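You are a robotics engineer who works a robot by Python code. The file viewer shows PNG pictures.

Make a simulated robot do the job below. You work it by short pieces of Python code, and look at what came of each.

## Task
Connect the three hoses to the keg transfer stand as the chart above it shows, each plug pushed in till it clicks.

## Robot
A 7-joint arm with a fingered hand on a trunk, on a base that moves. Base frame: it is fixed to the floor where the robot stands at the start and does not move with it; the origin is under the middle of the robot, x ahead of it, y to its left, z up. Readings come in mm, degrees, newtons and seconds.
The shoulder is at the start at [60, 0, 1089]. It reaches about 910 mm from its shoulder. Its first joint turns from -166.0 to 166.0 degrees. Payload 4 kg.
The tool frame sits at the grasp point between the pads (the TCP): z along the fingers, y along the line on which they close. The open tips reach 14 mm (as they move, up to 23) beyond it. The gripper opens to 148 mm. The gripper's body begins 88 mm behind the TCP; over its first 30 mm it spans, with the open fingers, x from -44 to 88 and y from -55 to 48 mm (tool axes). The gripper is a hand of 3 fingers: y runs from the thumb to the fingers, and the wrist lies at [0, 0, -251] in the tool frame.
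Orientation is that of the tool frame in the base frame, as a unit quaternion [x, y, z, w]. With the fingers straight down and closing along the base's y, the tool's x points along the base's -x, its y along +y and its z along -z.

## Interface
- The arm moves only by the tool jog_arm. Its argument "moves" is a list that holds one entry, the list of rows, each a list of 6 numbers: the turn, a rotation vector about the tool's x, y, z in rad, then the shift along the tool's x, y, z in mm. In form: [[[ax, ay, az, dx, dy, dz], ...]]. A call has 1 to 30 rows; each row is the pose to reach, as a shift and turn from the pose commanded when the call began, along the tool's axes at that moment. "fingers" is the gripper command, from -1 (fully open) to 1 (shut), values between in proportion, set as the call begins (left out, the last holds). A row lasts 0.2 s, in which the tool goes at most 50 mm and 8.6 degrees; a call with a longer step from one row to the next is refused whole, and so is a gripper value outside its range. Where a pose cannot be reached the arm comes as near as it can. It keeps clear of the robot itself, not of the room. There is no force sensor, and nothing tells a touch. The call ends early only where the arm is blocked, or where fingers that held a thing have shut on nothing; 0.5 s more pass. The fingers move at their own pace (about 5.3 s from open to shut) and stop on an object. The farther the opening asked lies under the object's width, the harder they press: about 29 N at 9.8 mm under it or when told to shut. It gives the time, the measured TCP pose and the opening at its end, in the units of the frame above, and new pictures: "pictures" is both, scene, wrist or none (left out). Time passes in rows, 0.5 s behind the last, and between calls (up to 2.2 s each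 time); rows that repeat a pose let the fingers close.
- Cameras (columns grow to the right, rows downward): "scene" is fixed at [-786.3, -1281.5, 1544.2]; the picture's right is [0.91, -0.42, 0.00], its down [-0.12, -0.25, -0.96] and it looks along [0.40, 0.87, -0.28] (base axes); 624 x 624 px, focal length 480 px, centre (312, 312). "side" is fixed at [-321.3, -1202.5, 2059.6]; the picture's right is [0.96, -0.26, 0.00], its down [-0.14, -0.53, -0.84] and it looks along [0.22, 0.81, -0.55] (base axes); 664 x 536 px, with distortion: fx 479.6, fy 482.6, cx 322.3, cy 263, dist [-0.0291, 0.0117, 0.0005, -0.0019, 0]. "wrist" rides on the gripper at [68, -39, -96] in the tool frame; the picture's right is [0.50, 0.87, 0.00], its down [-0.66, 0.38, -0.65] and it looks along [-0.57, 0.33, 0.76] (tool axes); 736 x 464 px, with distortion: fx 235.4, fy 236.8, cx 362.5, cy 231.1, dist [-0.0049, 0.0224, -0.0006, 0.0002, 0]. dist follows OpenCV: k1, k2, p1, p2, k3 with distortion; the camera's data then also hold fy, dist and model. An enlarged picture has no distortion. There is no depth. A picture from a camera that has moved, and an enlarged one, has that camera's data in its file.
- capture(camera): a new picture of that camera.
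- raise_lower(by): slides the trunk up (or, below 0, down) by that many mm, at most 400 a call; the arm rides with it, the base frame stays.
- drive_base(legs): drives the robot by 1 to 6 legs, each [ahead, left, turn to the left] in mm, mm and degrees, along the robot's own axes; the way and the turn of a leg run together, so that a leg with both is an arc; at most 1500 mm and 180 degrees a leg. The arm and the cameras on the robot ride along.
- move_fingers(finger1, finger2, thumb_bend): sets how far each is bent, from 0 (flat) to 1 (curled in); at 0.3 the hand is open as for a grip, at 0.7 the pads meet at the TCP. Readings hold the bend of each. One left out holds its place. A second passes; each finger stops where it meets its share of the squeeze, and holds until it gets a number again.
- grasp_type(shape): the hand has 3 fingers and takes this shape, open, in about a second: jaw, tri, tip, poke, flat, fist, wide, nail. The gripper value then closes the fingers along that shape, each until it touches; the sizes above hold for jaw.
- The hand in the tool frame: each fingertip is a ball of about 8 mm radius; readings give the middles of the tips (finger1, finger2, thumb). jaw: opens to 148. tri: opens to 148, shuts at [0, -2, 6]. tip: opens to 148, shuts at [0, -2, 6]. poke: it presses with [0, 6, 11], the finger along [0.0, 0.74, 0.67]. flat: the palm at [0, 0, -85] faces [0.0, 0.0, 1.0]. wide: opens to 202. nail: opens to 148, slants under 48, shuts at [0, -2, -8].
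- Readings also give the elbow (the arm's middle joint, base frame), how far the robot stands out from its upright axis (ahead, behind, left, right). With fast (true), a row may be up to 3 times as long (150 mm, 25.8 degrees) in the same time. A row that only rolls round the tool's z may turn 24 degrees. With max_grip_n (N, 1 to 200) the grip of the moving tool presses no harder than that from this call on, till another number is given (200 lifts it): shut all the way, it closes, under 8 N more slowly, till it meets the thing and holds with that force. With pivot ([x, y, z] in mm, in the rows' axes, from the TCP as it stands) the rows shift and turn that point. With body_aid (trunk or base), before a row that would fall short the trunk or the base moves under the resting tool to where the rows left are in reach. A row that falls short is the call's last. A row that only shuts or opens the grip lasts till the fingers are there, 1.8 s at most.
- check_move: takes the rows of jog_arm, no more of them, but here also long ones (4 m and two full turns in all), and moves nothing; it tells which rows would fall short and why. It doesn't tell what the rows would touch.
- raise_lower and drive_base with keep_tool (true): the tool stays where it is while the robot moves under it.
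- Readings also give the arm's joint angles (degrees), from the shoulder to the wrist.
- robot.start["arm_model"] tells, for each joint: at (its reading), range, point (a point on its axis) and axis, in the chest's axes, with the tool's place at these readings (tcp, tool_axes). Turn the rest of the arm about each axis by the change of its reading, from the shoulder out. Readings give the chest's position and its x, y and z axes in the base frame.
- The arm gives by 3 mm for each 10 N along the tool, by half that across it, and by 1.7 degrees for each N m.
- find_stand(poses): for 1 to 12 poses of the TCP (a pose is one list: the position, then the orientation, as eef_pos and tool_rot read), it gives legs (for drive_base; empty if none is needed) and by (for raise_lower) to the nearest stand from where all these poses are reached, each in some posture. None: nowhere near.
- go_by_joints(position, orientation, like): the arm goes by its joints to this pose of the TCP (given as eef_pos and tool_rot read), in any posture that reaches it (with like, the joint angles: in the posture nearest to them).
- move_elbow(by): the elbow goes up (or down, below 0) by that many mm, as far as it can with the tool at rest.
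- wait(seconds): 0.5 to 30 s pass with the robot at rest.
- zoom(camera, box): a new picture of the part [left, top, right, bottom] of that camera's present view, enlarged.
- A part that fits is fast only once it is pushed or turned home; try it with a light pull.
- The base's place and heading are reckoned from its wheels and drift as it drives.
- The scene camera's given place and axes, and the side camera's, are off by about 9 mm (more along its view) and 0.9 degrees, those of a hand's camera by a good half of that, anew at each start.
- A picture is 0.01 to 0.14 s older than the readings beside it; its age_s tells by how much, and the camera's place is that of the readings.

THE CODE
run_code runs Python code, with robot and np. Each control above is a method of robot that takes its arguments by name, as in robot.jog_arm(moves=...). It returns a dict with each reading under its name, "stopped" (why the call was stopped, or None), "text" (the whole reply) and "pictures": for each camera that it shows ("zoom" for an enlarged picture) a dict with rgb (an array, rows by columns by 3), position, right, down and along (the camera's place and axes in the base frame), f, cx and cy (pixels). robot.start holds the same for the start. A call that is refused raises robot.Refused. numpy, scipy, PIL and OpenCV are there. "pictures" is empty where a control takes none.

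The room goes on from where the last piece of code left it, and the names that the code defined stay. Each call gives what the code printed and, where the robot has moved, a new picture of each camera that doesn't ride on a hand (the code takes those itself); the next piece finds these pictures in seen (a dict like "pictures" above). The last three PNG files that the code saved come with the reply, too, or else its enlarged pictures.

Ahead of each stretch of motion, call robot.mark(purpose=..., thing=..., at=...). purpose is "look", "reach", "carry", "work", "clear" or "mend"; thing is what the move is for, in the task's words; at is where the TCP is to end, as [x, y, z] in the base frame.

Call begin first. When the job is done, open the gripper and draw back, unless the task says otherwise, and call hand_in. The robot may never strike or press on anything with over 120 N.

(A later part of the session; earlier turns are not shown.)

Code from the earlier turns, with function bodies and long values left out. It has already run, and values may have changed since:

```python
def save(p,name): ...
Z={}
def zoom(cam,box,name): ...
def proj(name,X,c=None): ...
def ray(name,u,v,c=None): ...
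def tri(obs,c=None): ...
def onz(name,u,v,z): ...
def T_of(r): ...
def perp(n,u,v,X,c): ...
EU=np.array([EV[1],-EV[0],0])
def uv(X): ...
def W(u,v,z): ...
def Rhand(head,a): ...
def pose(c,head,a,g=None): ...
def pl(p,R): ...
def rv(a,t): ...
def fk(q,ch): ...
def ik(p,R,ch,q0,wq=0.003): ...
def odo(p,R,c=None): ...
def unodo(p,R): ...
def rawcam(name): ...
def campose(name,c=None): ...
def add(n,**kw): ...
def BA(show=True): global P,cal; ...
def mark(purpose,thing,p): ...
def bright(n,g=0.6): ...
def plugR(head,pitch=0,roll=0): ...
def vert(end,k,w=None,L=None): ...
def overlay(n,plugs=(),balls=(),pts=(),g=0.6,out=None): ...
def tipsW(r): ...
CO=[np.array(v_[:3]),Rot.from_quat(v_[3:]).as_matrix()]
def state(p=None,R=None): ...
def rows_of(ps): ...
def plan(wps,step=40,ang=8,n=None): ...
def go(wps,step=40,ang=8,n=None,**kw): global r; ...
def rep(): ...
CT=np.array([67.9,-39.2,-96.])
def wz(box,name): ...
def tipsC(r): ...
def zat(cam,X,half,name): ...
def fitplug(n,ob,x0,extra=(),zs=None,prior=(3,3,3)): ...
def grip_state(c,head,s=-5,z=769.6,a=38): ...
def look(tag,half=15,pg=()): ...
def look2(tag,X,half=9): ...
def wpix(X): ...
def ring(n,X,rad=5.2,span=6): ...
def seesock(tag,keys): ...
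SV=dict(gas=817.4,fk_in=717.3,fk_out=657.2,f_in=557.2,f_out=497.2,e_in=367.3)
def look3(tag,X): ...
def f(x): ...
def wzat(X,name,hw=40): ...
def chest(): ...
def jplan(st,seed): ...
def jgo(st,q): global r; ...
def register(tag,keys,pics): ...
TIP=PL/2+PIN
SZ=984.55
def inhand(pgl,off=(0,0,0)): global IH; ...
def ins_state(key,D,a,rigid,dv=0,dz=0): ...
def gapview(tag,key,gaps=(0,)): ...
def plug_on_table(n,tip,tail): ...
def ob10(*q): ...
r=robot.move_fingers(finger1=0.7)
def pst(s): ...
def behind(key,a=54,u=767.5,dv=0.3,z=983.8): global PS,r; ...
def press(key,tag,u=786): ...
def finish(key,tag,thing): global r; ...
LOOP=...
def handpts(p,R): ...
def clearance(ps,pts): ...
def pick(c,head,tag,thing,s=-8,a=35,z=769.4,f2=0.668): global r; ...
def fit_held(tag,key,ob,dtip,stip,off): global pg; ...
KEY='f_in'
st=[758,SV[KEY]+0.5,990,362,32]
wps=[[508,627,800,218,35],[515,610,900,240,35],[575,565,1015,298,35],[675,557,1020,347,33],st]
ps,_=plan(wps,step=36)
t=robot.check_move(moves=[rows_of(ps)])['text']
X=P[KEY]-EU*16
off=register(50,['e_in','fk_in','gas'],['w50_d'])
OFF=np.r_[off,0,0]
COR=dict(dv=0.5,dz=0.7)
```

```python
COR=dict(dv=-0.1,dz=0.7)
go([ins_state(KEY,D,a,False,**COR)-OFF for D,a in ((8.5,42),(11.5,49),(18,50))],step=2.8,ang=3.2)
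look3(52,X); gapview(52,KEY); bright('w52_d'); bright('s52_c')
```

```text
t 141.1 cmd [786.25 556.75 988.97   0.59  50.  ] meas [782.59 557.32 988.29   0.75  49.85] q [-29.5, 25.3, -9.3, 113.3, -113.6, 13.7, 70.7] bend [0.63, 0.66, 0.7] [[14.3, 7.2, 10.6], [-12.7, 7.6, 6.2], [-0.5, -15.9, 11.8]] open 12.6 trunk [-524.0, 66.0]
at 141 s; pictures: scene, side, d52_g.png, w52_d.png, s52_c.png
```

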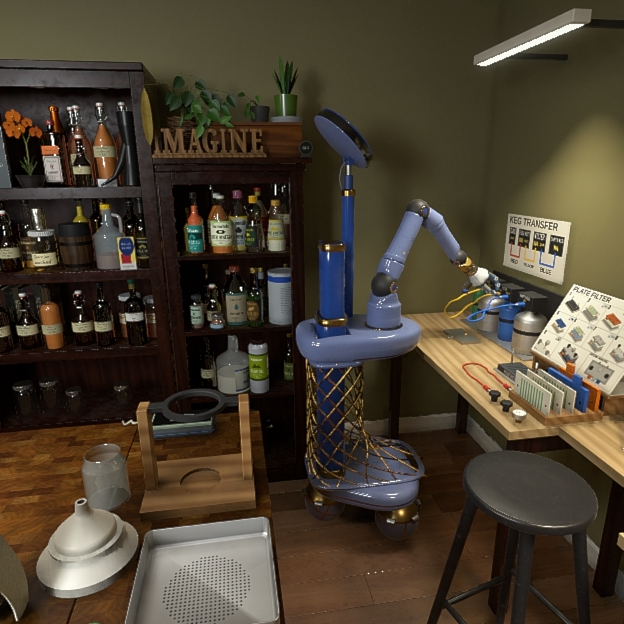

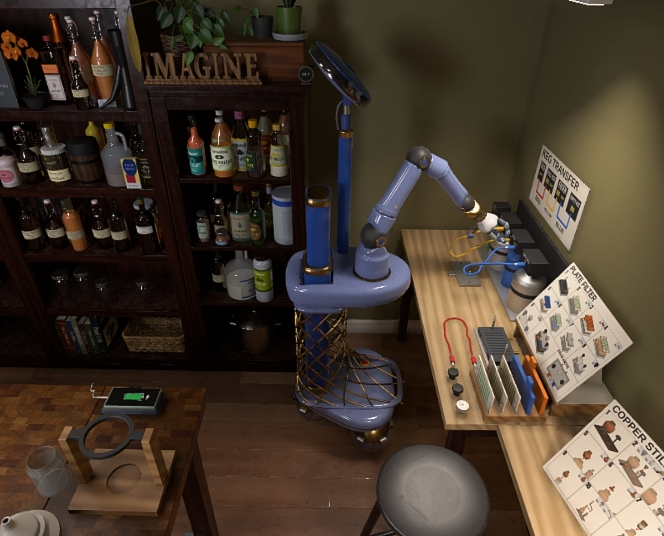

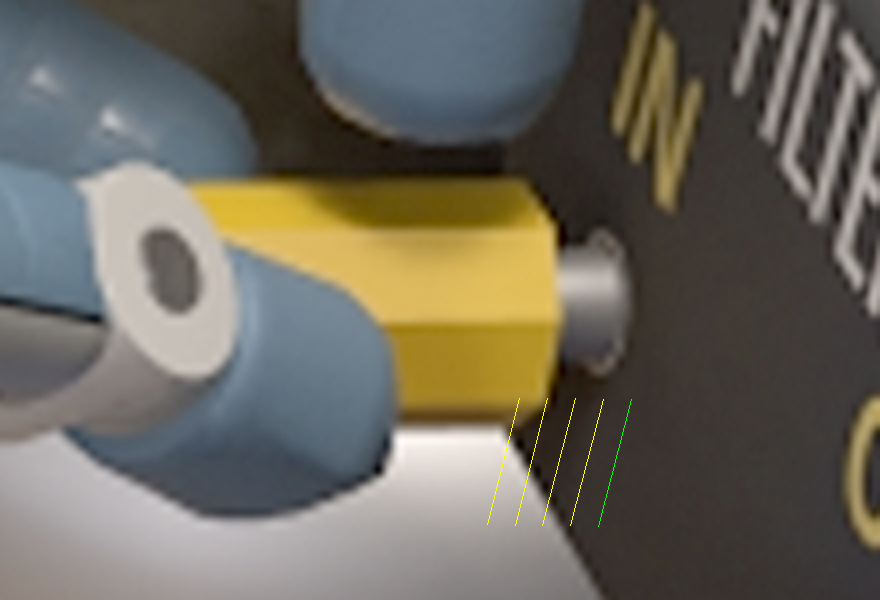

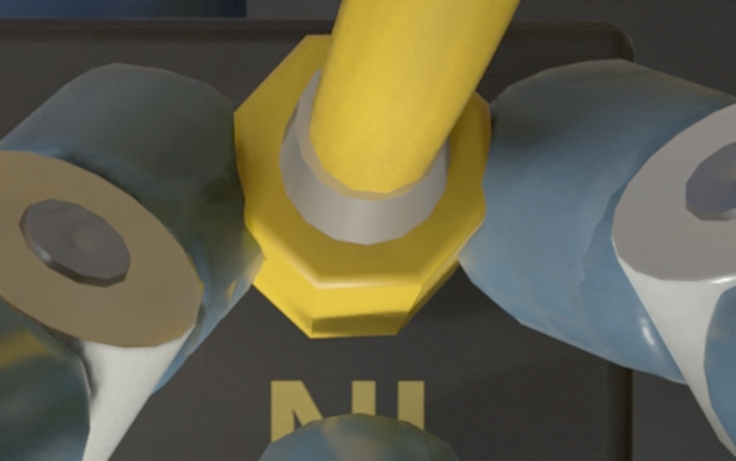

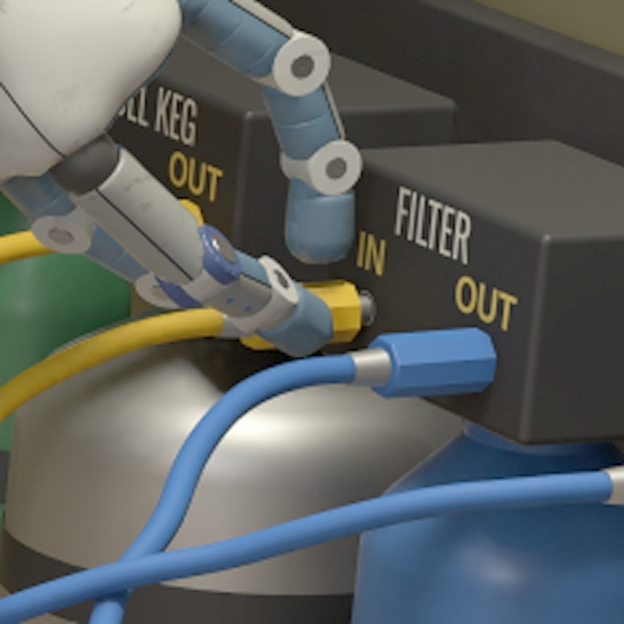

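```python
mark('work','second yellow hose plug, press till it clicks',pose((780,SV[KEY],984),0,53)[0])
behind(KEY,a=54,u=768,dv=0.0,z=984.2)
assert 4<r['opening']<10, r['opening']
press(KEY,53,u=785.7)
```

```text
t 143.3 cmd [768.  557.2 984.2  -1.   54. ] meas [767.76 558.24 986.01  -0.75  54.09] q [-26.3, 24.5, -2.5, 118.8, -125.1, 23.8, 83.6] bend [0.62, 0.66, 0.63] [[19.2, 10.7, 6.0], [-12.7, 7.6, 6.2], [0.0, -22.4, 6.0]] open 24.1 trunk [-524.0, 66.0]
t 144.5 cmd [768.  557.2 984.2  -1.   54. ] meas [766.8  557.53 985.31  -0.89  53.96] q [-26.3, 24.4, -2.5, 118.8, -125.0, 23.7, 83.5] bend [0.67, 0.63, 0.67] [[9.5, 6.3, 7.2], [-18.5, 9.9, 6.0], [-0.1, -11.5, 5.9]] open 5.6 trunk [-524.0, 66.0]
t 146.0 cmd [785.7 557.2 984.2  -1.   54. ] meas [779.22 558.69 982.91  -0.79  53.56] q [-26.2, 25.9, -3.3, 116.1, -123.3, 22.0, 81.3] bend [0.67, 0.63, 0.67] [[11.8, 7.2, 6.7], [-18.5, 9.9, 6.0], [-0.4, -12.3, 5.6]] open 6.7 trunk [-524.0, 66.0]
at 146 s; pictures: scene, side, d53_g.png, w53_d.png, s53_c.png
```

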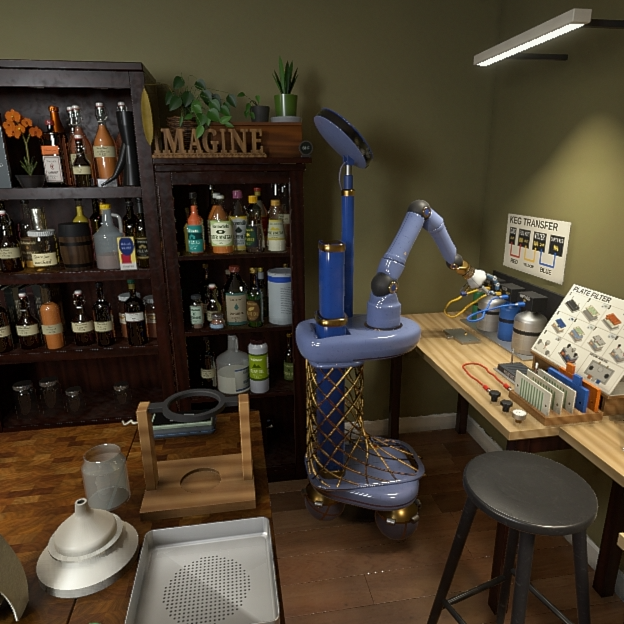

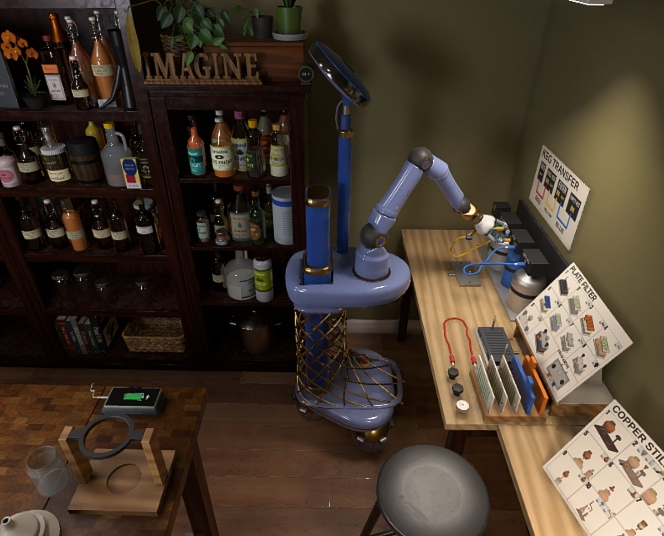

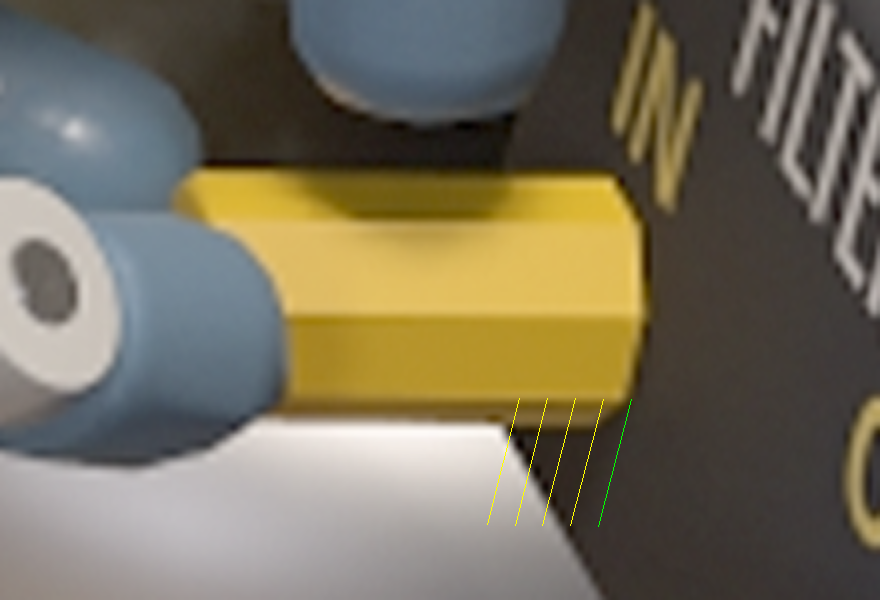

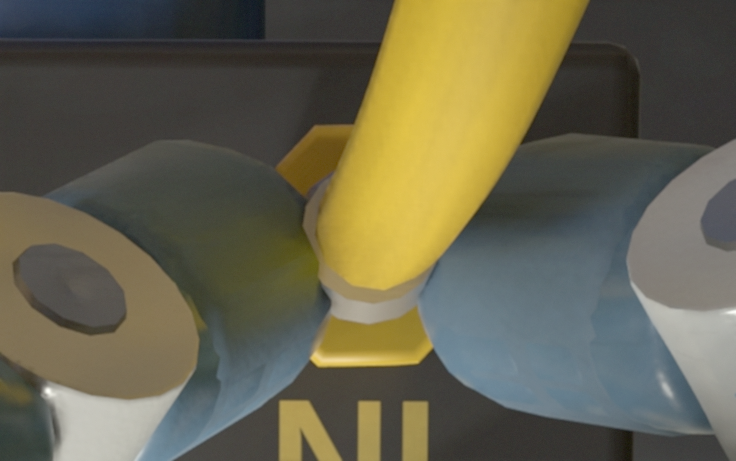

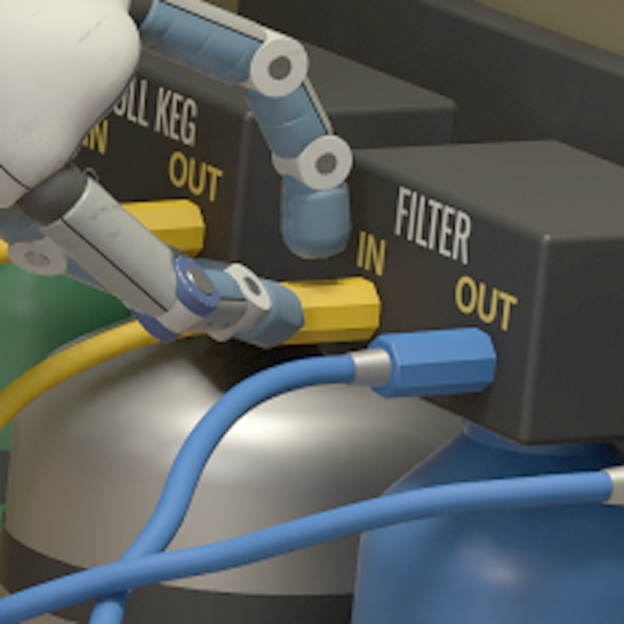

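```python
finish(KEY,54,'second yellow hose plug')
zoom('side',[425,215,515,288],'d54_b'); bright('d54_b'); zoom('scene',[430,265,510,345],'s54_b'); bright('s54_b')
```

```text
t 147.4 cmd [776.  557.2 984.9  -1.   54. ] meas [776.53 558.15 984.81  -0.94  53.95] q [-25.9, 25.3, -2.5, 117.2, -124.5, 23.1, 82.5] bend [0.67, 0.63, 0.68] [[10.4, 6.2, 6.2], [-18.5, 9.9, 6.0], [-0.6, -13.1, 7.1]] open 6.7 trunk [-524.0, 66.0]
t 148.4 cmd [776.  557.2 984.9  -1.   54. ] meas [775.79 556.49 983.31  -0.89  53.96] q [-25.9, 25.4, -2.5, 117.2, -124.5, 23.1, 82.6] bend [0.61, 0.63, 0.61] [[21.1, 13.3, 6.0], [-18.5, 9.9, 6.0], [-0.5, -24.7, 6.0]] open 28.3 trunk [-524.0, 66.0]
at 148 s; pictures: scene, side, d54_g.png, d54_b.png, s54_b.png
```

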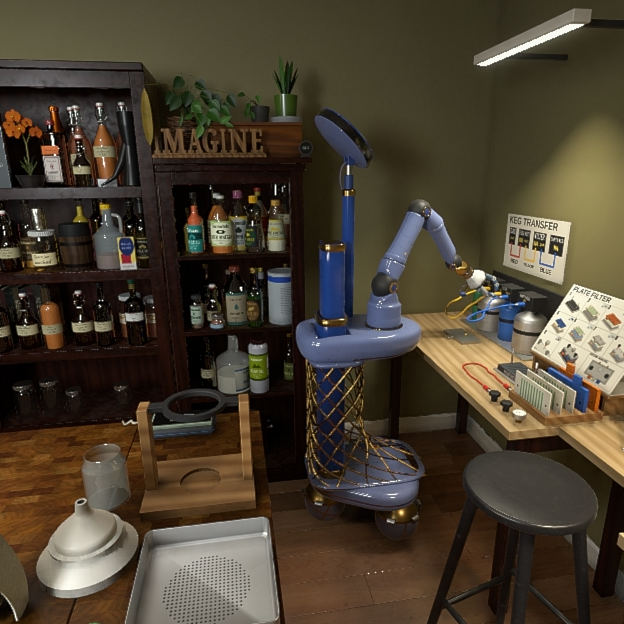

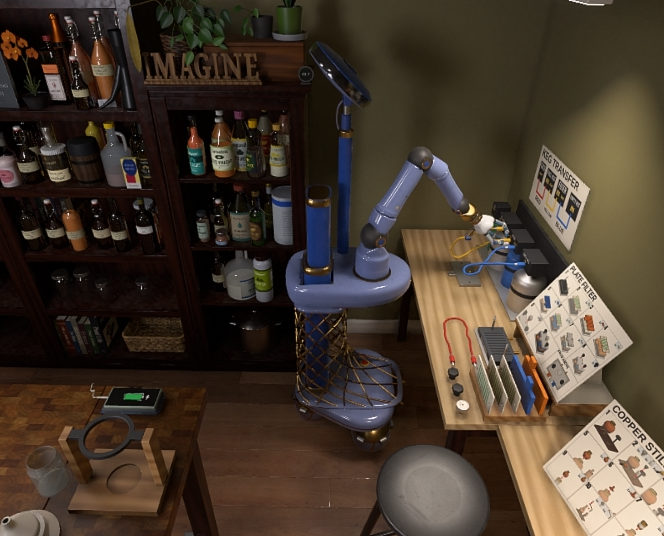

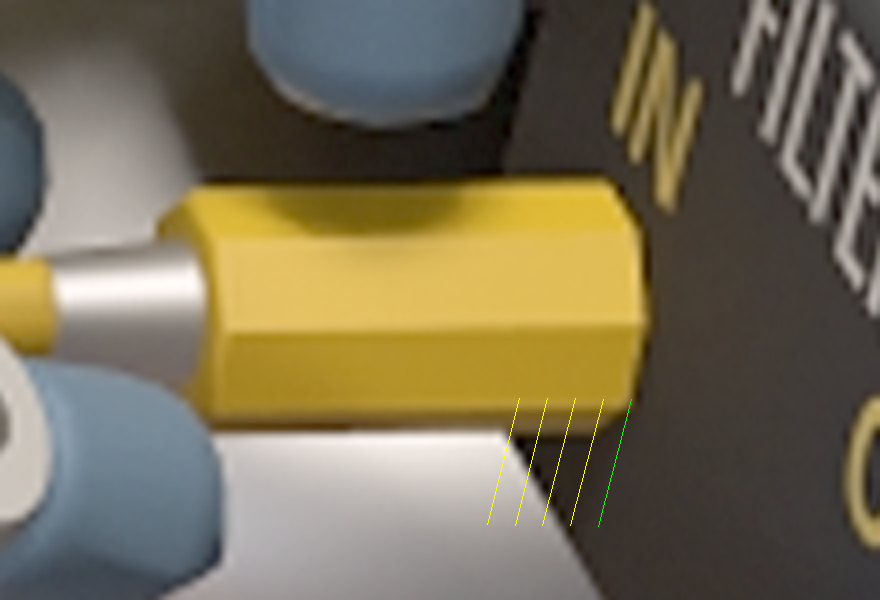

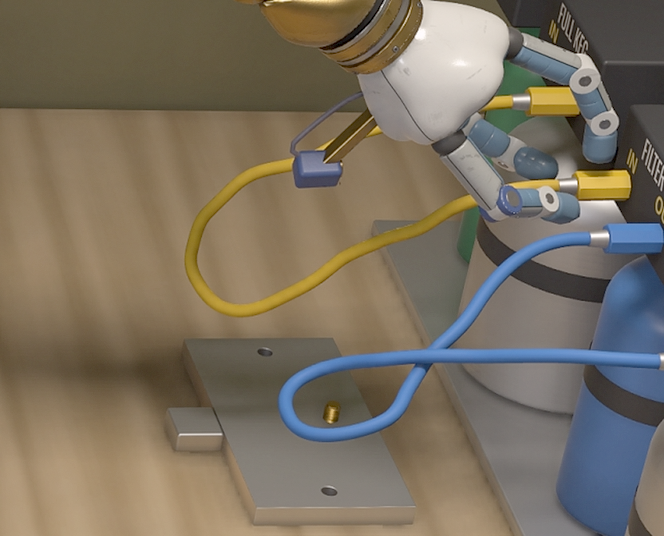

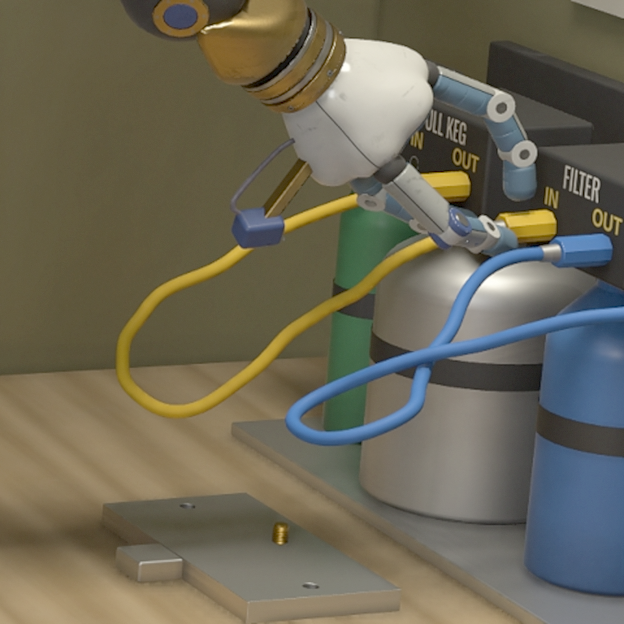

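```python
YL=[tri([('d54_b',*a),('s54_b',*b)]) for a,b in (((190,262),(123,365)),((240,310),(178,411)),((243,177),(160,293)),((345,257),(290,333)),((210,208),(133,328)))]
print([uv(x).round(0) for x in YL])
zat('side',P['rA_c'],10,'d55_f'); cR=uv(P['rA_c']); hR=266.0; print(cR)
pre=grip_state(cR,hR,s=-14,z=806,a=35); g=grip_state(cR,hR,s=-8,a=35)
wps=[[752,556,1030,355,48],[650,440,1045,322,38],[515,190,940,278,35],pre]
ps,_=plan(wps,step=44); t=robot.check_move(moves=[rows_of(ps)])['text']; cl=clearance(ps,YL+LOOP); print(len(ps),t,cl); assert t.startswith('every') and cl.min()>15
mark('reach','red hose plug',pst(g)); go(wps,step=44)
wzat(W(*cR),'w55_a',60); print(uv(Z['w55_a']['read'][0]-Z['w55_a']['position'])); bright('d55_f')
```

```text
[array([580., 612., 893.]), array([614., 601., 865.]), array([621., 659., 926.]), array([665., 573., 921.]), array([602., 653., 906.])]
[492.39  49.38 769.22]
20 every row is in reach
fingertips at the last pose, as now bent (base frame): [[508.0, -88.0, 804.0], [477.0, -106.0, 823.0], [467.0, -73.0, 804.0]] [ 76. 111. 115. 116. 104.  85.  78.  79.  90. 109. 124. 134. 133. 139. 150. 165. 186. 210. 219. 220.]
t 152.9 cmd [493.36  63.34 806.   -94.    35.  ] meas [493.07  63.41 806.85 -93.93  34.93] q [-7.6, 52.9, -47.4, 126.5, -76.1, -3.1, 88.6] bend [0.61, 0.63, 0.61] [[21.1, 13.3, 6.0], [-18.5, 9.9, 6.0], [-0.5, -24.7, 6.0]] open 28.1 trunk [-524.0, 66.0]
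[-1.03  1.11  1.17]
at 153 s; pictures: scene, side, w55_a.png, d55_f.png
```

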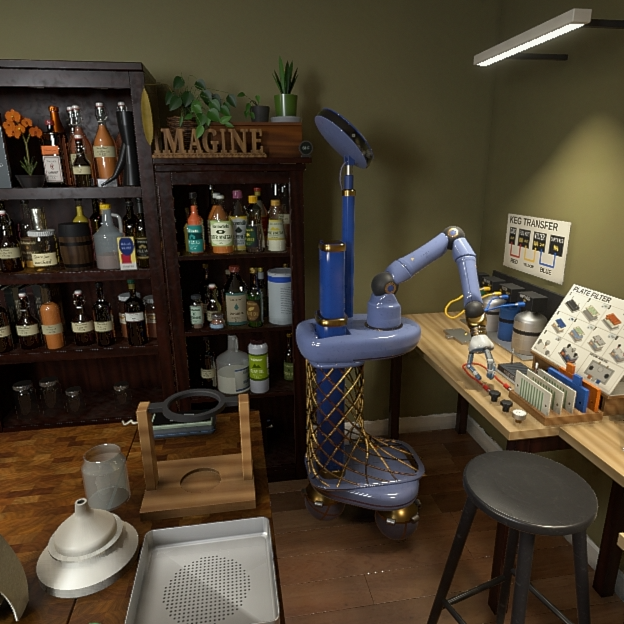

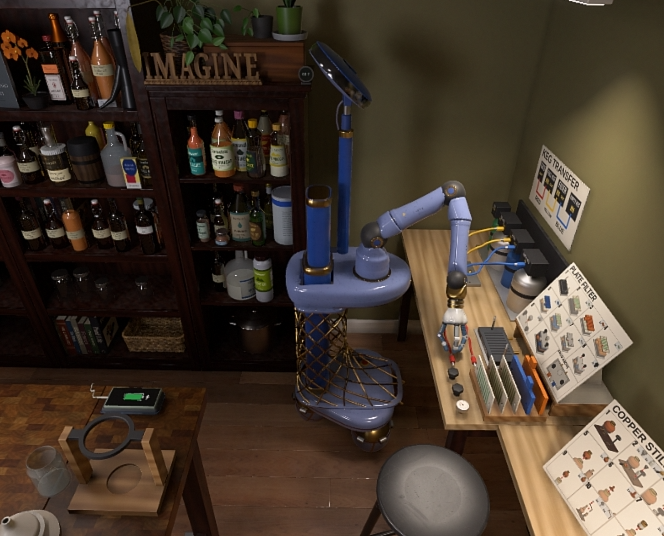

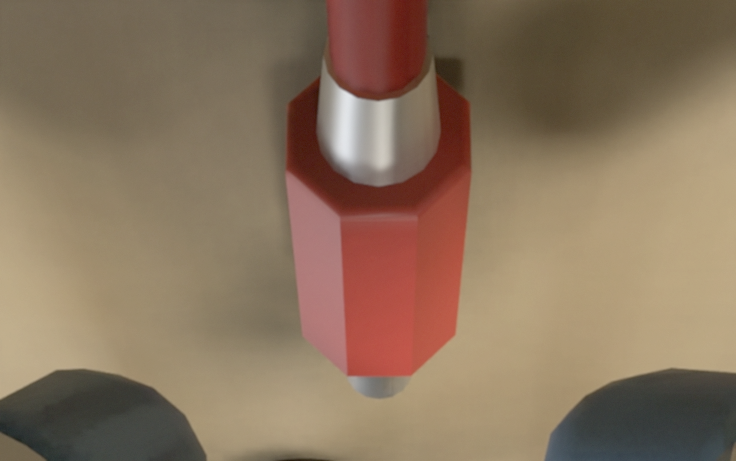

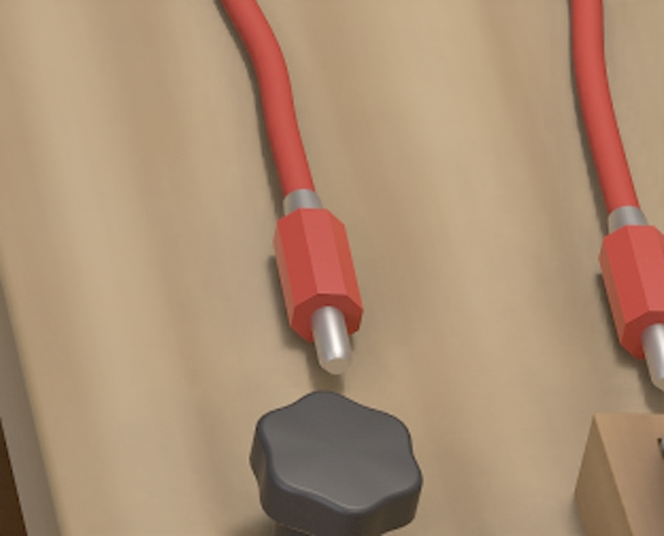

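```python
ob=ob10((340,213),(417,213),(286,168),(471,167),(288,103),(470,101),(348,375),(413,375),(303,335),(456,334))
Z['w55_a']['position']=CO[0]+CO[1]@CT+W(-0.4,0.3,0.7)
pg=[fitplug('w55_a',ob,[*cR,hR,0,0],extra=[('d55_f',TIP,338,366,2),('d55_f',0,319,275,2)])]
c=uv(pg[0][0]); d=uv(pg[0][1][:,0]); h=np.degrees(np.arctan2(d[1],d[0]))%360; assert np.linalg.norm(c-cR)<4 and abs(h-hR)<6
g=grip_state(c,h,s=-8,z=769.3,a=35); mark('reach','red hose plug',pst(g))
go([grip_state(c,h,s=-9,z=785,a=35),g],step=12)
e=state(*odo(*T_of(r)))-state(); print(e); assert np.abs(e[:2]).max()<2.5 and -1<e[2]<2.8
r=robot.move_fingers(finger1=0.7,thumb_bend=0.7,finger2=0.668); rep()
wz([335,150,405,240],'w56_a'); overlay('w56_a',[],tipsC(r))
```

```text
plug [492.6   48.57 768.96 267.26   0.37  -0.09] tip [491.04  15.85 769.17] rms 0.61
t 154.1 cmd [492.99  56.56 769.3  -92.74  35.  ] meas [492.18  57.04 770.54 -92.54  35.02] q [-12.4, 66.5, -53.9, 124.6, -66.4, -14.8, 86.1] bend [0.61, 0.63, 0.61] [[21.0, 12.6, 5.8], [-18.5, 9.9, 6.0], [0.3, -23.1, 6.4]] open 27.1 trunk [-524.0, 66.0]
[-0.8   0.48  1.24  0.2   0.02]
t 155.3 cmd [492.99  56.56 769.3  -92.74  35.  ] meas [491.26  56.35 771.05 -92.51  34.95] q [-12.4, 66.3, -53.9, 124.6, -66.5, -14.7, 86.2] bend [0.64, 0.66, 0.69] [[11.9, 10.6, 9.6], [-12.9, 7.5, 6.1], [-0.3, -15.9, 9.0]] open 13.1 trunk [-524.0, 66.0]
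at 155 s; pictures: scene, side, w56_a.png
```

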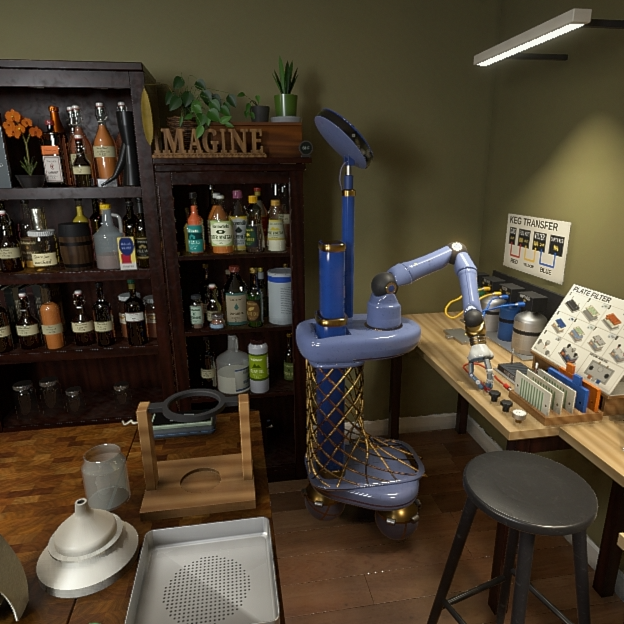

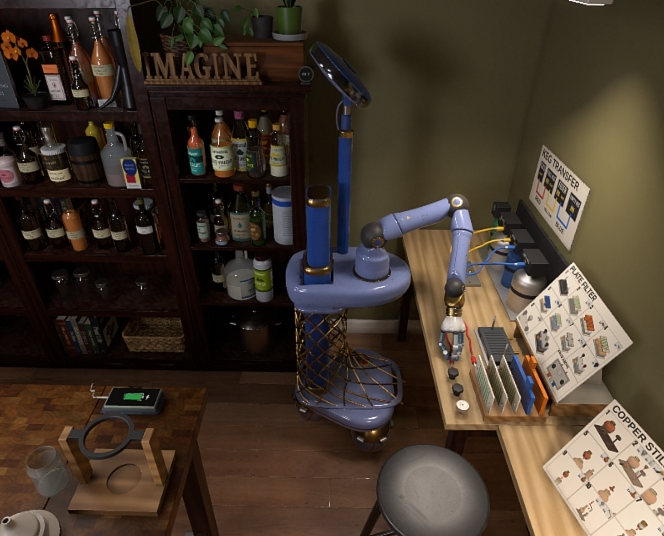

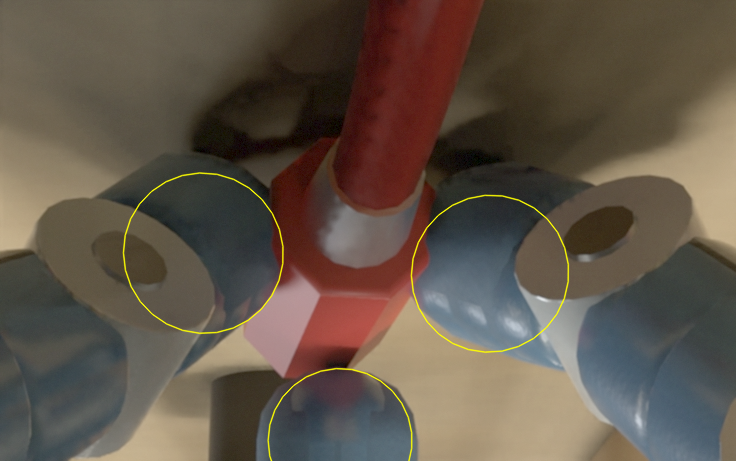

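```python
KEY='gas'; st=[758,SV[KEY]+0.5,990,363,33]; mark('carry','red hose plug to GAS OUT',pst(st))
wps=[[493,60,800,266,35],[505,90,950,262,34],[530,140,1150,268,36],[545,215,1245,279,39]]
ps,_=plan(wps,step=36); t=robot.check_move(moves=[rows_of(ps)])['text']; print(len(ps),t); assert t.startswith('every')
go(wps,step=36)
zoom('side',[400,250,530,390],'d57_b'); bright('d57_b'); wz([335,150,405,240],'w57_a'); overlay('w57_a')
wps=[[553,480,1255,318,40],[560,795,1257,355,40]]
ps,_=plan(wps,step=32); t=robot.check_move(moves=[rows_of(ps)])['text']; print(len(ps),t)
```

```text
15 every row is in reach
fingertips at the last pose, as now bent (base frame): [[593.0, 40.0, 1244.0], [577.0, 28.0, 1260.0], [565.0, 46.0, 1243.0]]
t 158.8 cmd [ 545.  215. 1245.  -81.   39.] meas [ 544.6   215.54 1245.97  -80.81   39.07] q [1.7, -7.6, -3.3, 99.8, -38.8, 79.3, 20.3] bend [0.63, 0.66, 0.7] [[14.8, 9.8, 10.9], [-12.9, 7.5, 6.1], [-0.3, -14.4, 10.8]] open 13.1 trunk [-524.0, 66.0]
19 every row is in reach
fingertips at the last pose, as now bent (base frame): [[771.0, 610.0, 1254.0], [779.0, 592.0, 1273.0], [761.0, 585.0, 1254.0]]
at 160 s; pictures: scene, side, d57_b.png, w57_a.png
```

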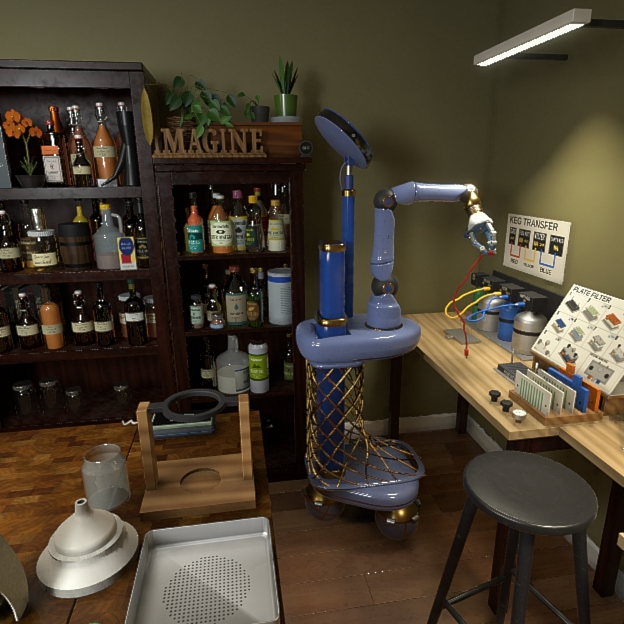

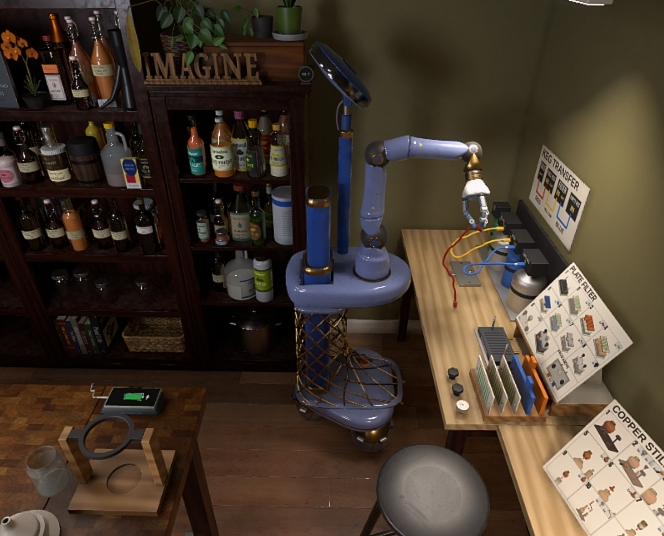

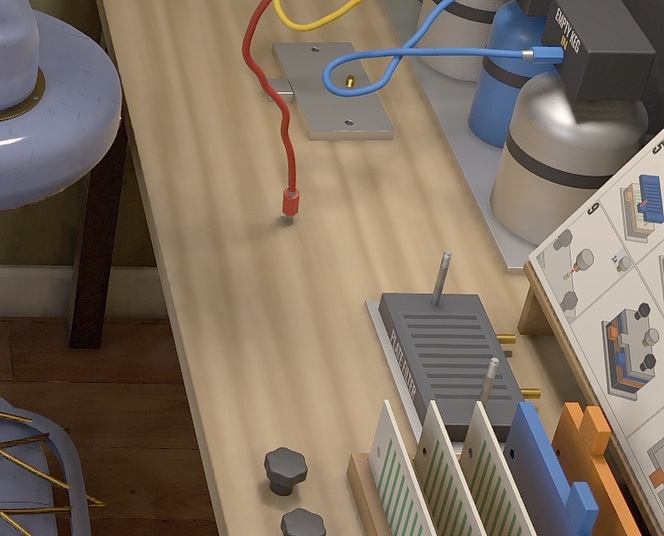

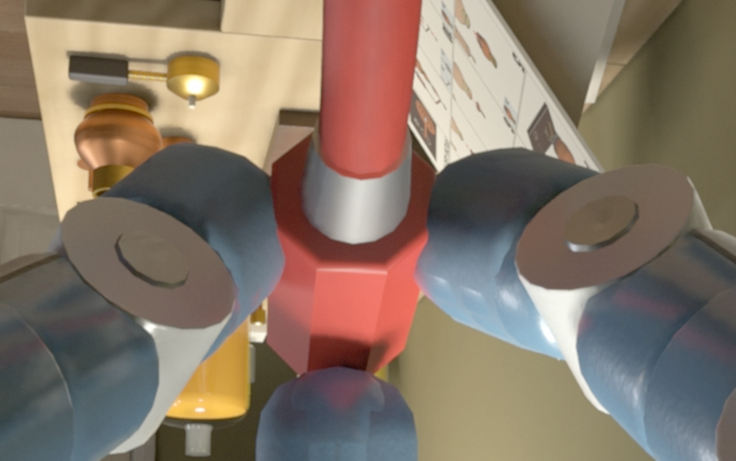

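```python
print(uv(onz('d57_b',290,222,763)))
go([[530,400,1258,312,40],[540,600,1260,335,40],[560,795,1252,355,40]],step=32)
zoom('side',[400,195,530,300],'d58_b'); bright('d58_b'); zoom('scene',[400,235,530,365],'s58_b'); bright('s58_b'); wz([335,150,405,240],'w58_a'); overlay('w58_a')
```

```text
[566.14 357.18 763.  ]
t 163.8 cmd [ 560.  795. 1252.   -5.   40.] meas [ 560.7   795.21 1250.23   -5.2    39.7 ] q [-37.4, 20.8, 39.3, 68.9, -52.0, 86.7, 18.3] bend [0.63, 0.66, 0.7] [[14.8, 9.8, 10.9], [-12.9, 7.5, 6.1], [-0.3, -14.4, 10.8]] open 13.1 trunk [-524.0, 66.0]
at 164 s; pictures: scene, side, d58_b.png, s58_b.png, w58_a.png
```

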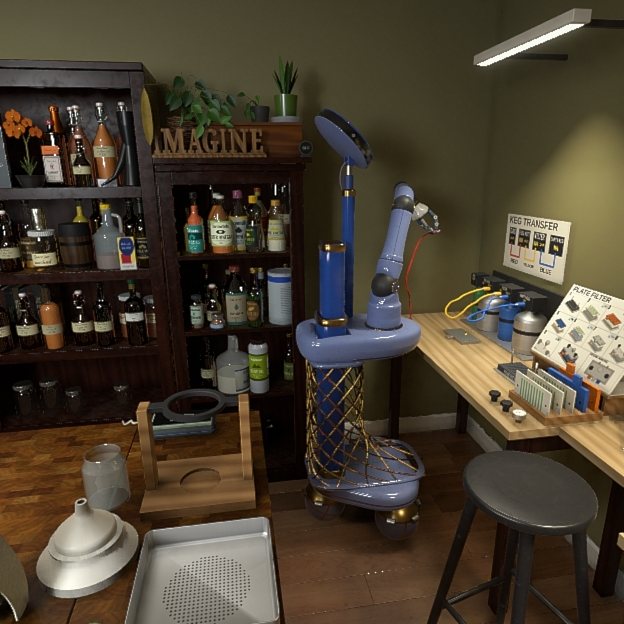

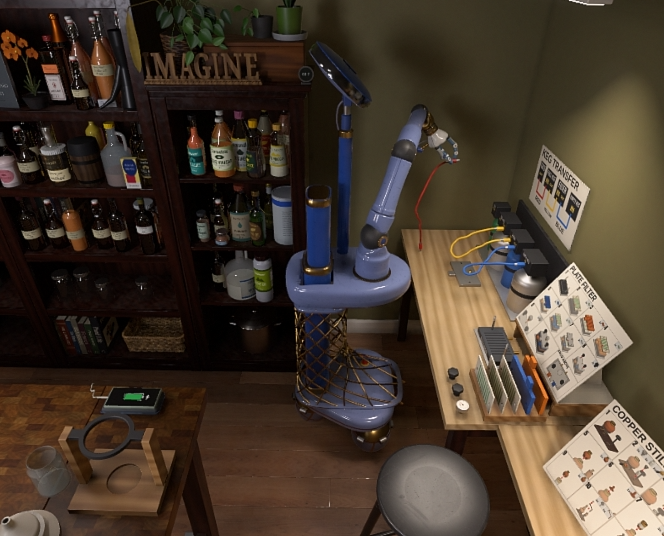

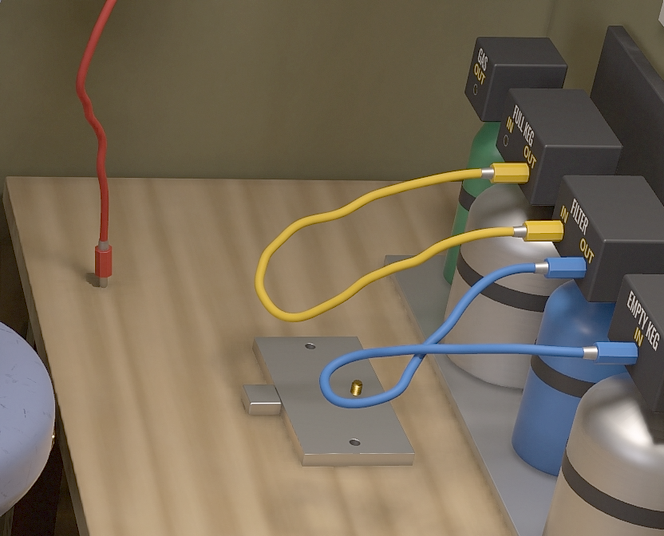

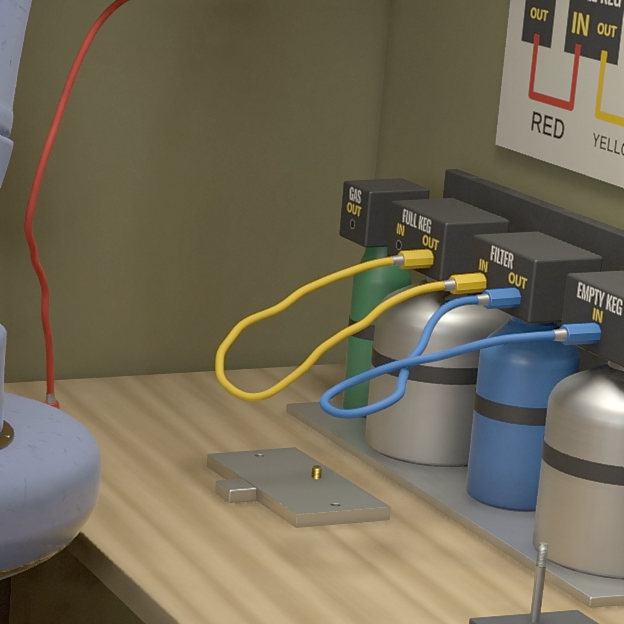

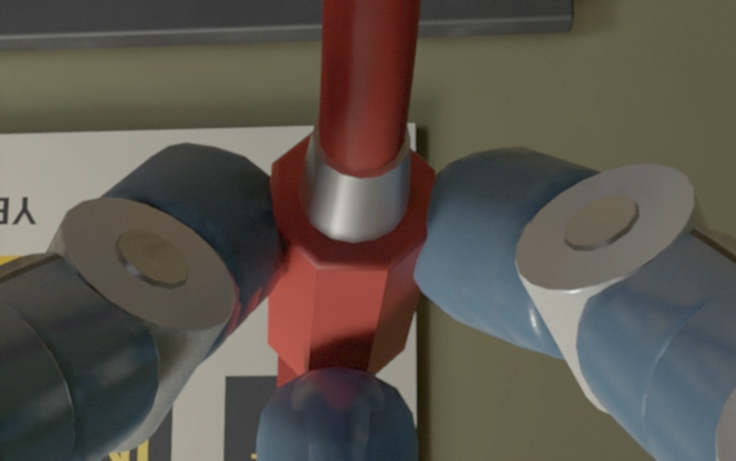

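```python
print(uv(onz('d58_b',103,286,763)))
st=[758,SV[KEY]+0.3,990,362,33]
wps=[[650,803,1210,358,38],[722,812,1100,361,35],st]
ps,_=plan(wps+[[776,SV[KEY],990,362,33]],step=32); t=robot.check_move(moves=[rows_of(ps)])['text']; print(len(ps),t); assert t.startswith('every')
go(wps,step=32)
X=P[KEY]-EU*16; look3(59,X)
off=register(59,['fk_in'],['w59_d']); bright('w59_d',.8); bright('d59_c'); bright('s59_c')
```

```text
[486.94 809.77 763.  ]
14 every row is in reach
fingertips at the last pose, as now bent (base frame): [[983.0, 571.0, 986.0], [995.0, 552.0, 1003.0], [976.0, 544.0, 986.0]]
t 166.8 cmd [758.  817.7 990.    2.   33. ] meas [757.23 817.77 989.19   1.97  33.08] q [-28.5, 51.6, 32.3, 62.3, -58.4, 57.3, 10.4] bend [0.63, 0.66, 0.7] [[14.8, 9.8, 10.9], [-12.9, 7.5, 6.1], [-0.3, -14.4, 10.8]] open 13.1 trunk [-524.0, 66.0]
fk_in score,dv,dz [32.21 -0.8   0.8 ]
hand offset [ 0.14  0.65 -0.75] [ 0.19 -0.2   0.12  0.55 -0.63]
at 168 s; pictures: scene, side, w59_d.png, d59_c.png, s59_c.png
```

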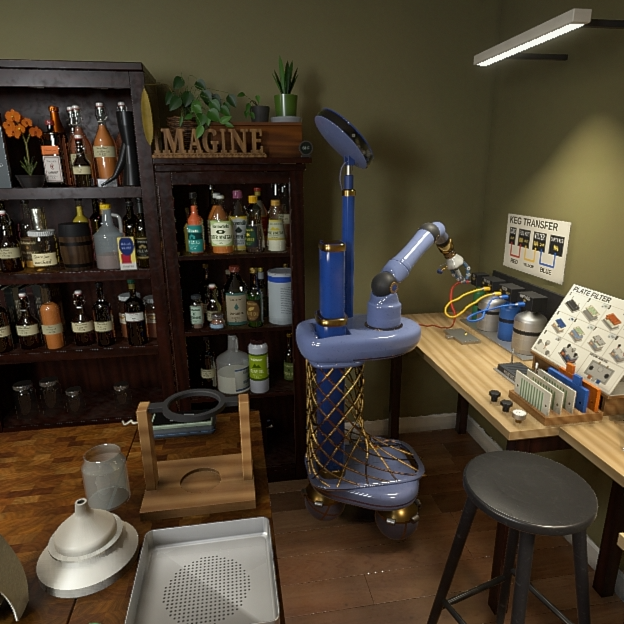

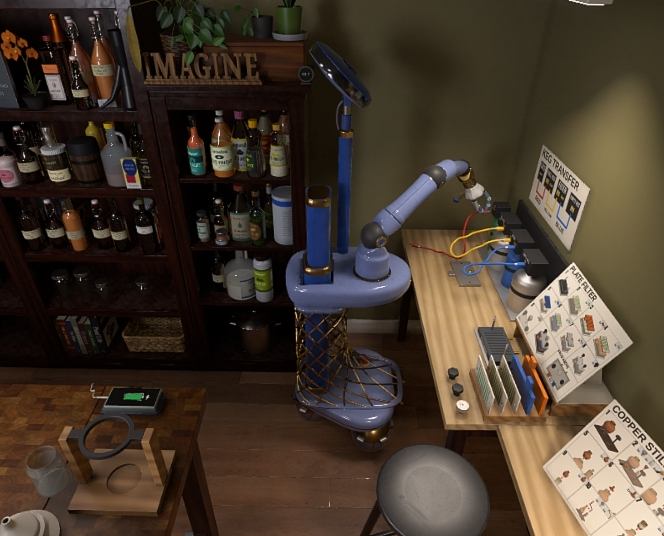

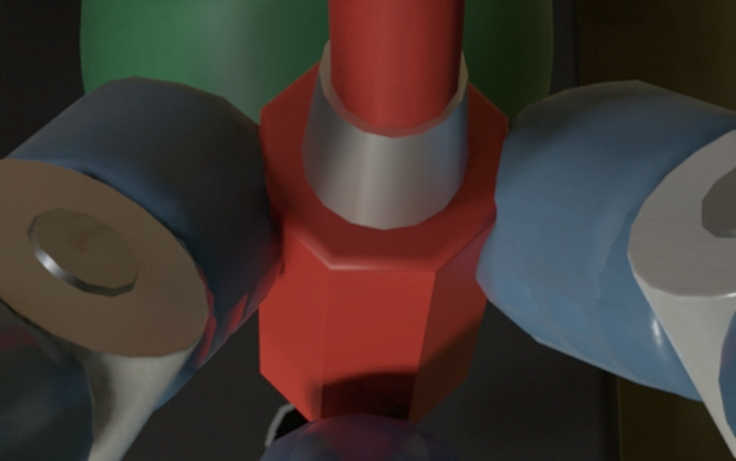

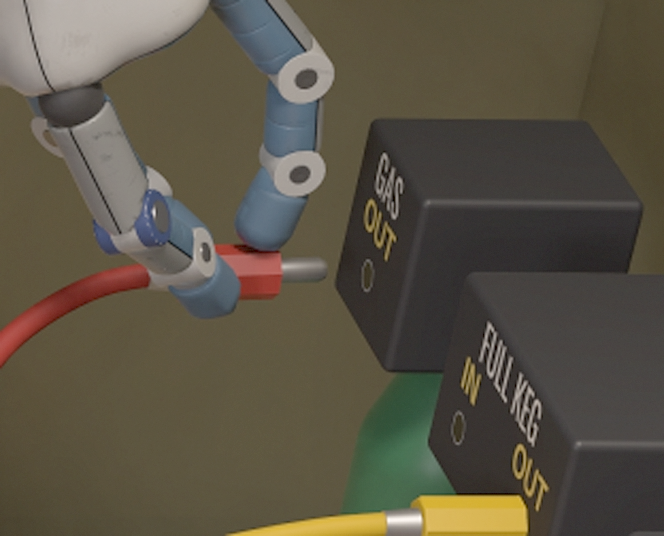

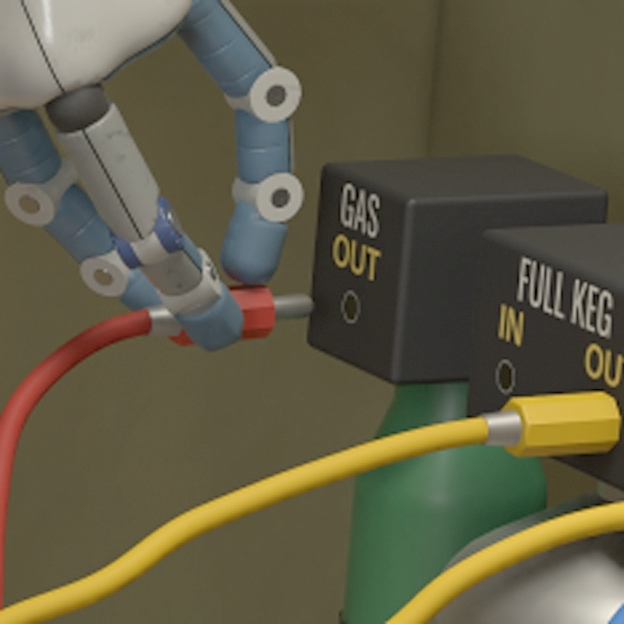

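```python
P['gas']=W(815.1,SV['gas'],SZ); P['fk_in']=W(815.3,SV['fk_in'],SZ)
off=register(59,['fk_in'],['w59_d'])
fit_held(59,KEY,ob10((330,264),(437,267),None,None,(260,111),(508,122),None,None,(260,370),(468,377)),(327,269),(311,305),off)
```

```text
fk_in score,dv,dz [27.97 -0.3   1.  ]
hand offset [-0.08  0.32 -0.86] [ 0.1  -0.25 -0.07  0.27 -0.72]
plug [770.14 819.08 984.15 360.45   2.67   0.78] tip [802.86 819.34 985.67] rms 1.37
pinch on plug [-7.91  0.    2.11] phi 30.31996497522429
[array([ 0.84, -0.52]), array([ 0.23, -0.84])]
at 168 s; pictures: w59_d.png, d59_c.png, s59_c.png
```

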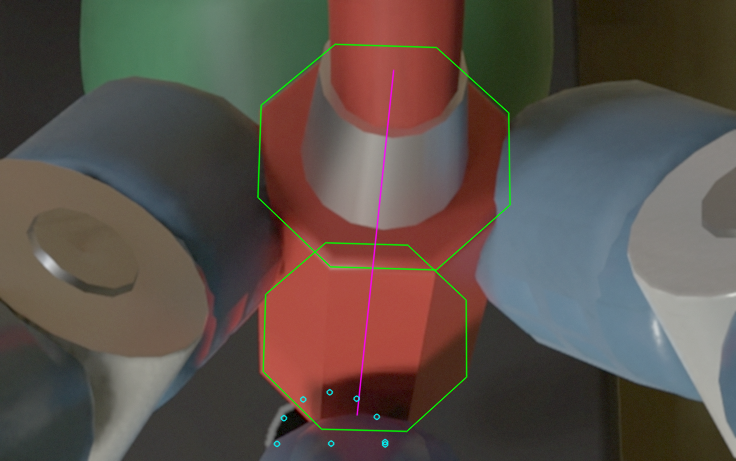

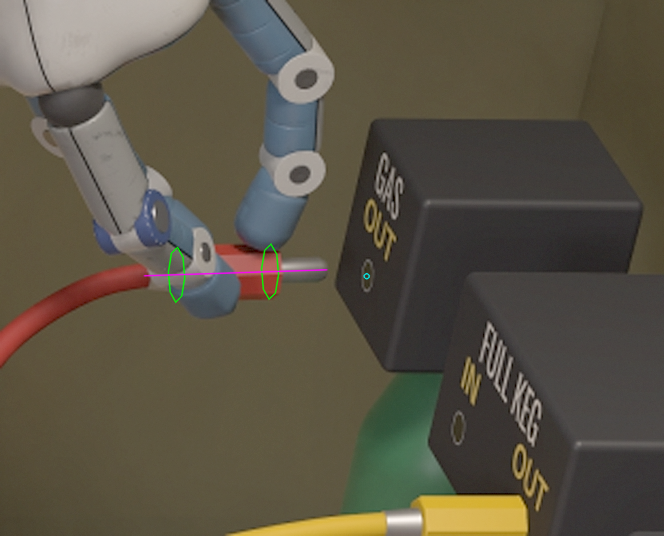

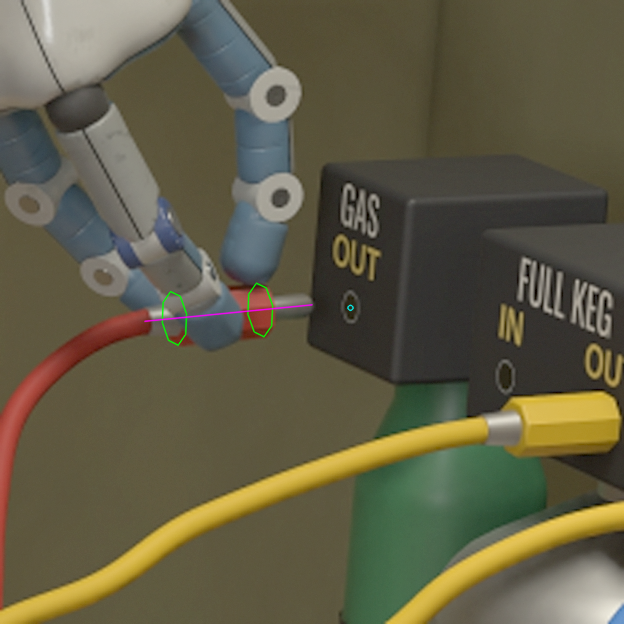

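```python
OFF=np.r_[off,0,0]; COR=dict(dv=-0.9,dz=0.1)
mark('work','red hose plug into GAS OUT',pst(ins_state(KEY,14,50,False)))
go([ins_state(KEY,-5,32,True,**COR)-OFF,ins_state(KEY,5.5,32,True,**COR)-OFF],step=3.5,ang=2)
look3(60,X)
```

```text
t 169.6 cmd [775.8  815.22 989.76   1.55  32.  ] meas [775.58 815.66 989.26   1.26  32.18] q [-28.4, 54.5, 32.6, 56.1, -57.1, 59.3, 6.3] bend [0.63, 0.66, 0.7] [[14.8, 9.8, 10.9], [-12.9, 7.5, 6.1], [-0.3, -14.4, 10.8]] open 13.1 trunk [-524.0, 66.0]
at 170 s; pictures: scene, side, w60_d.png, d60_c.png, s60_c.png
```

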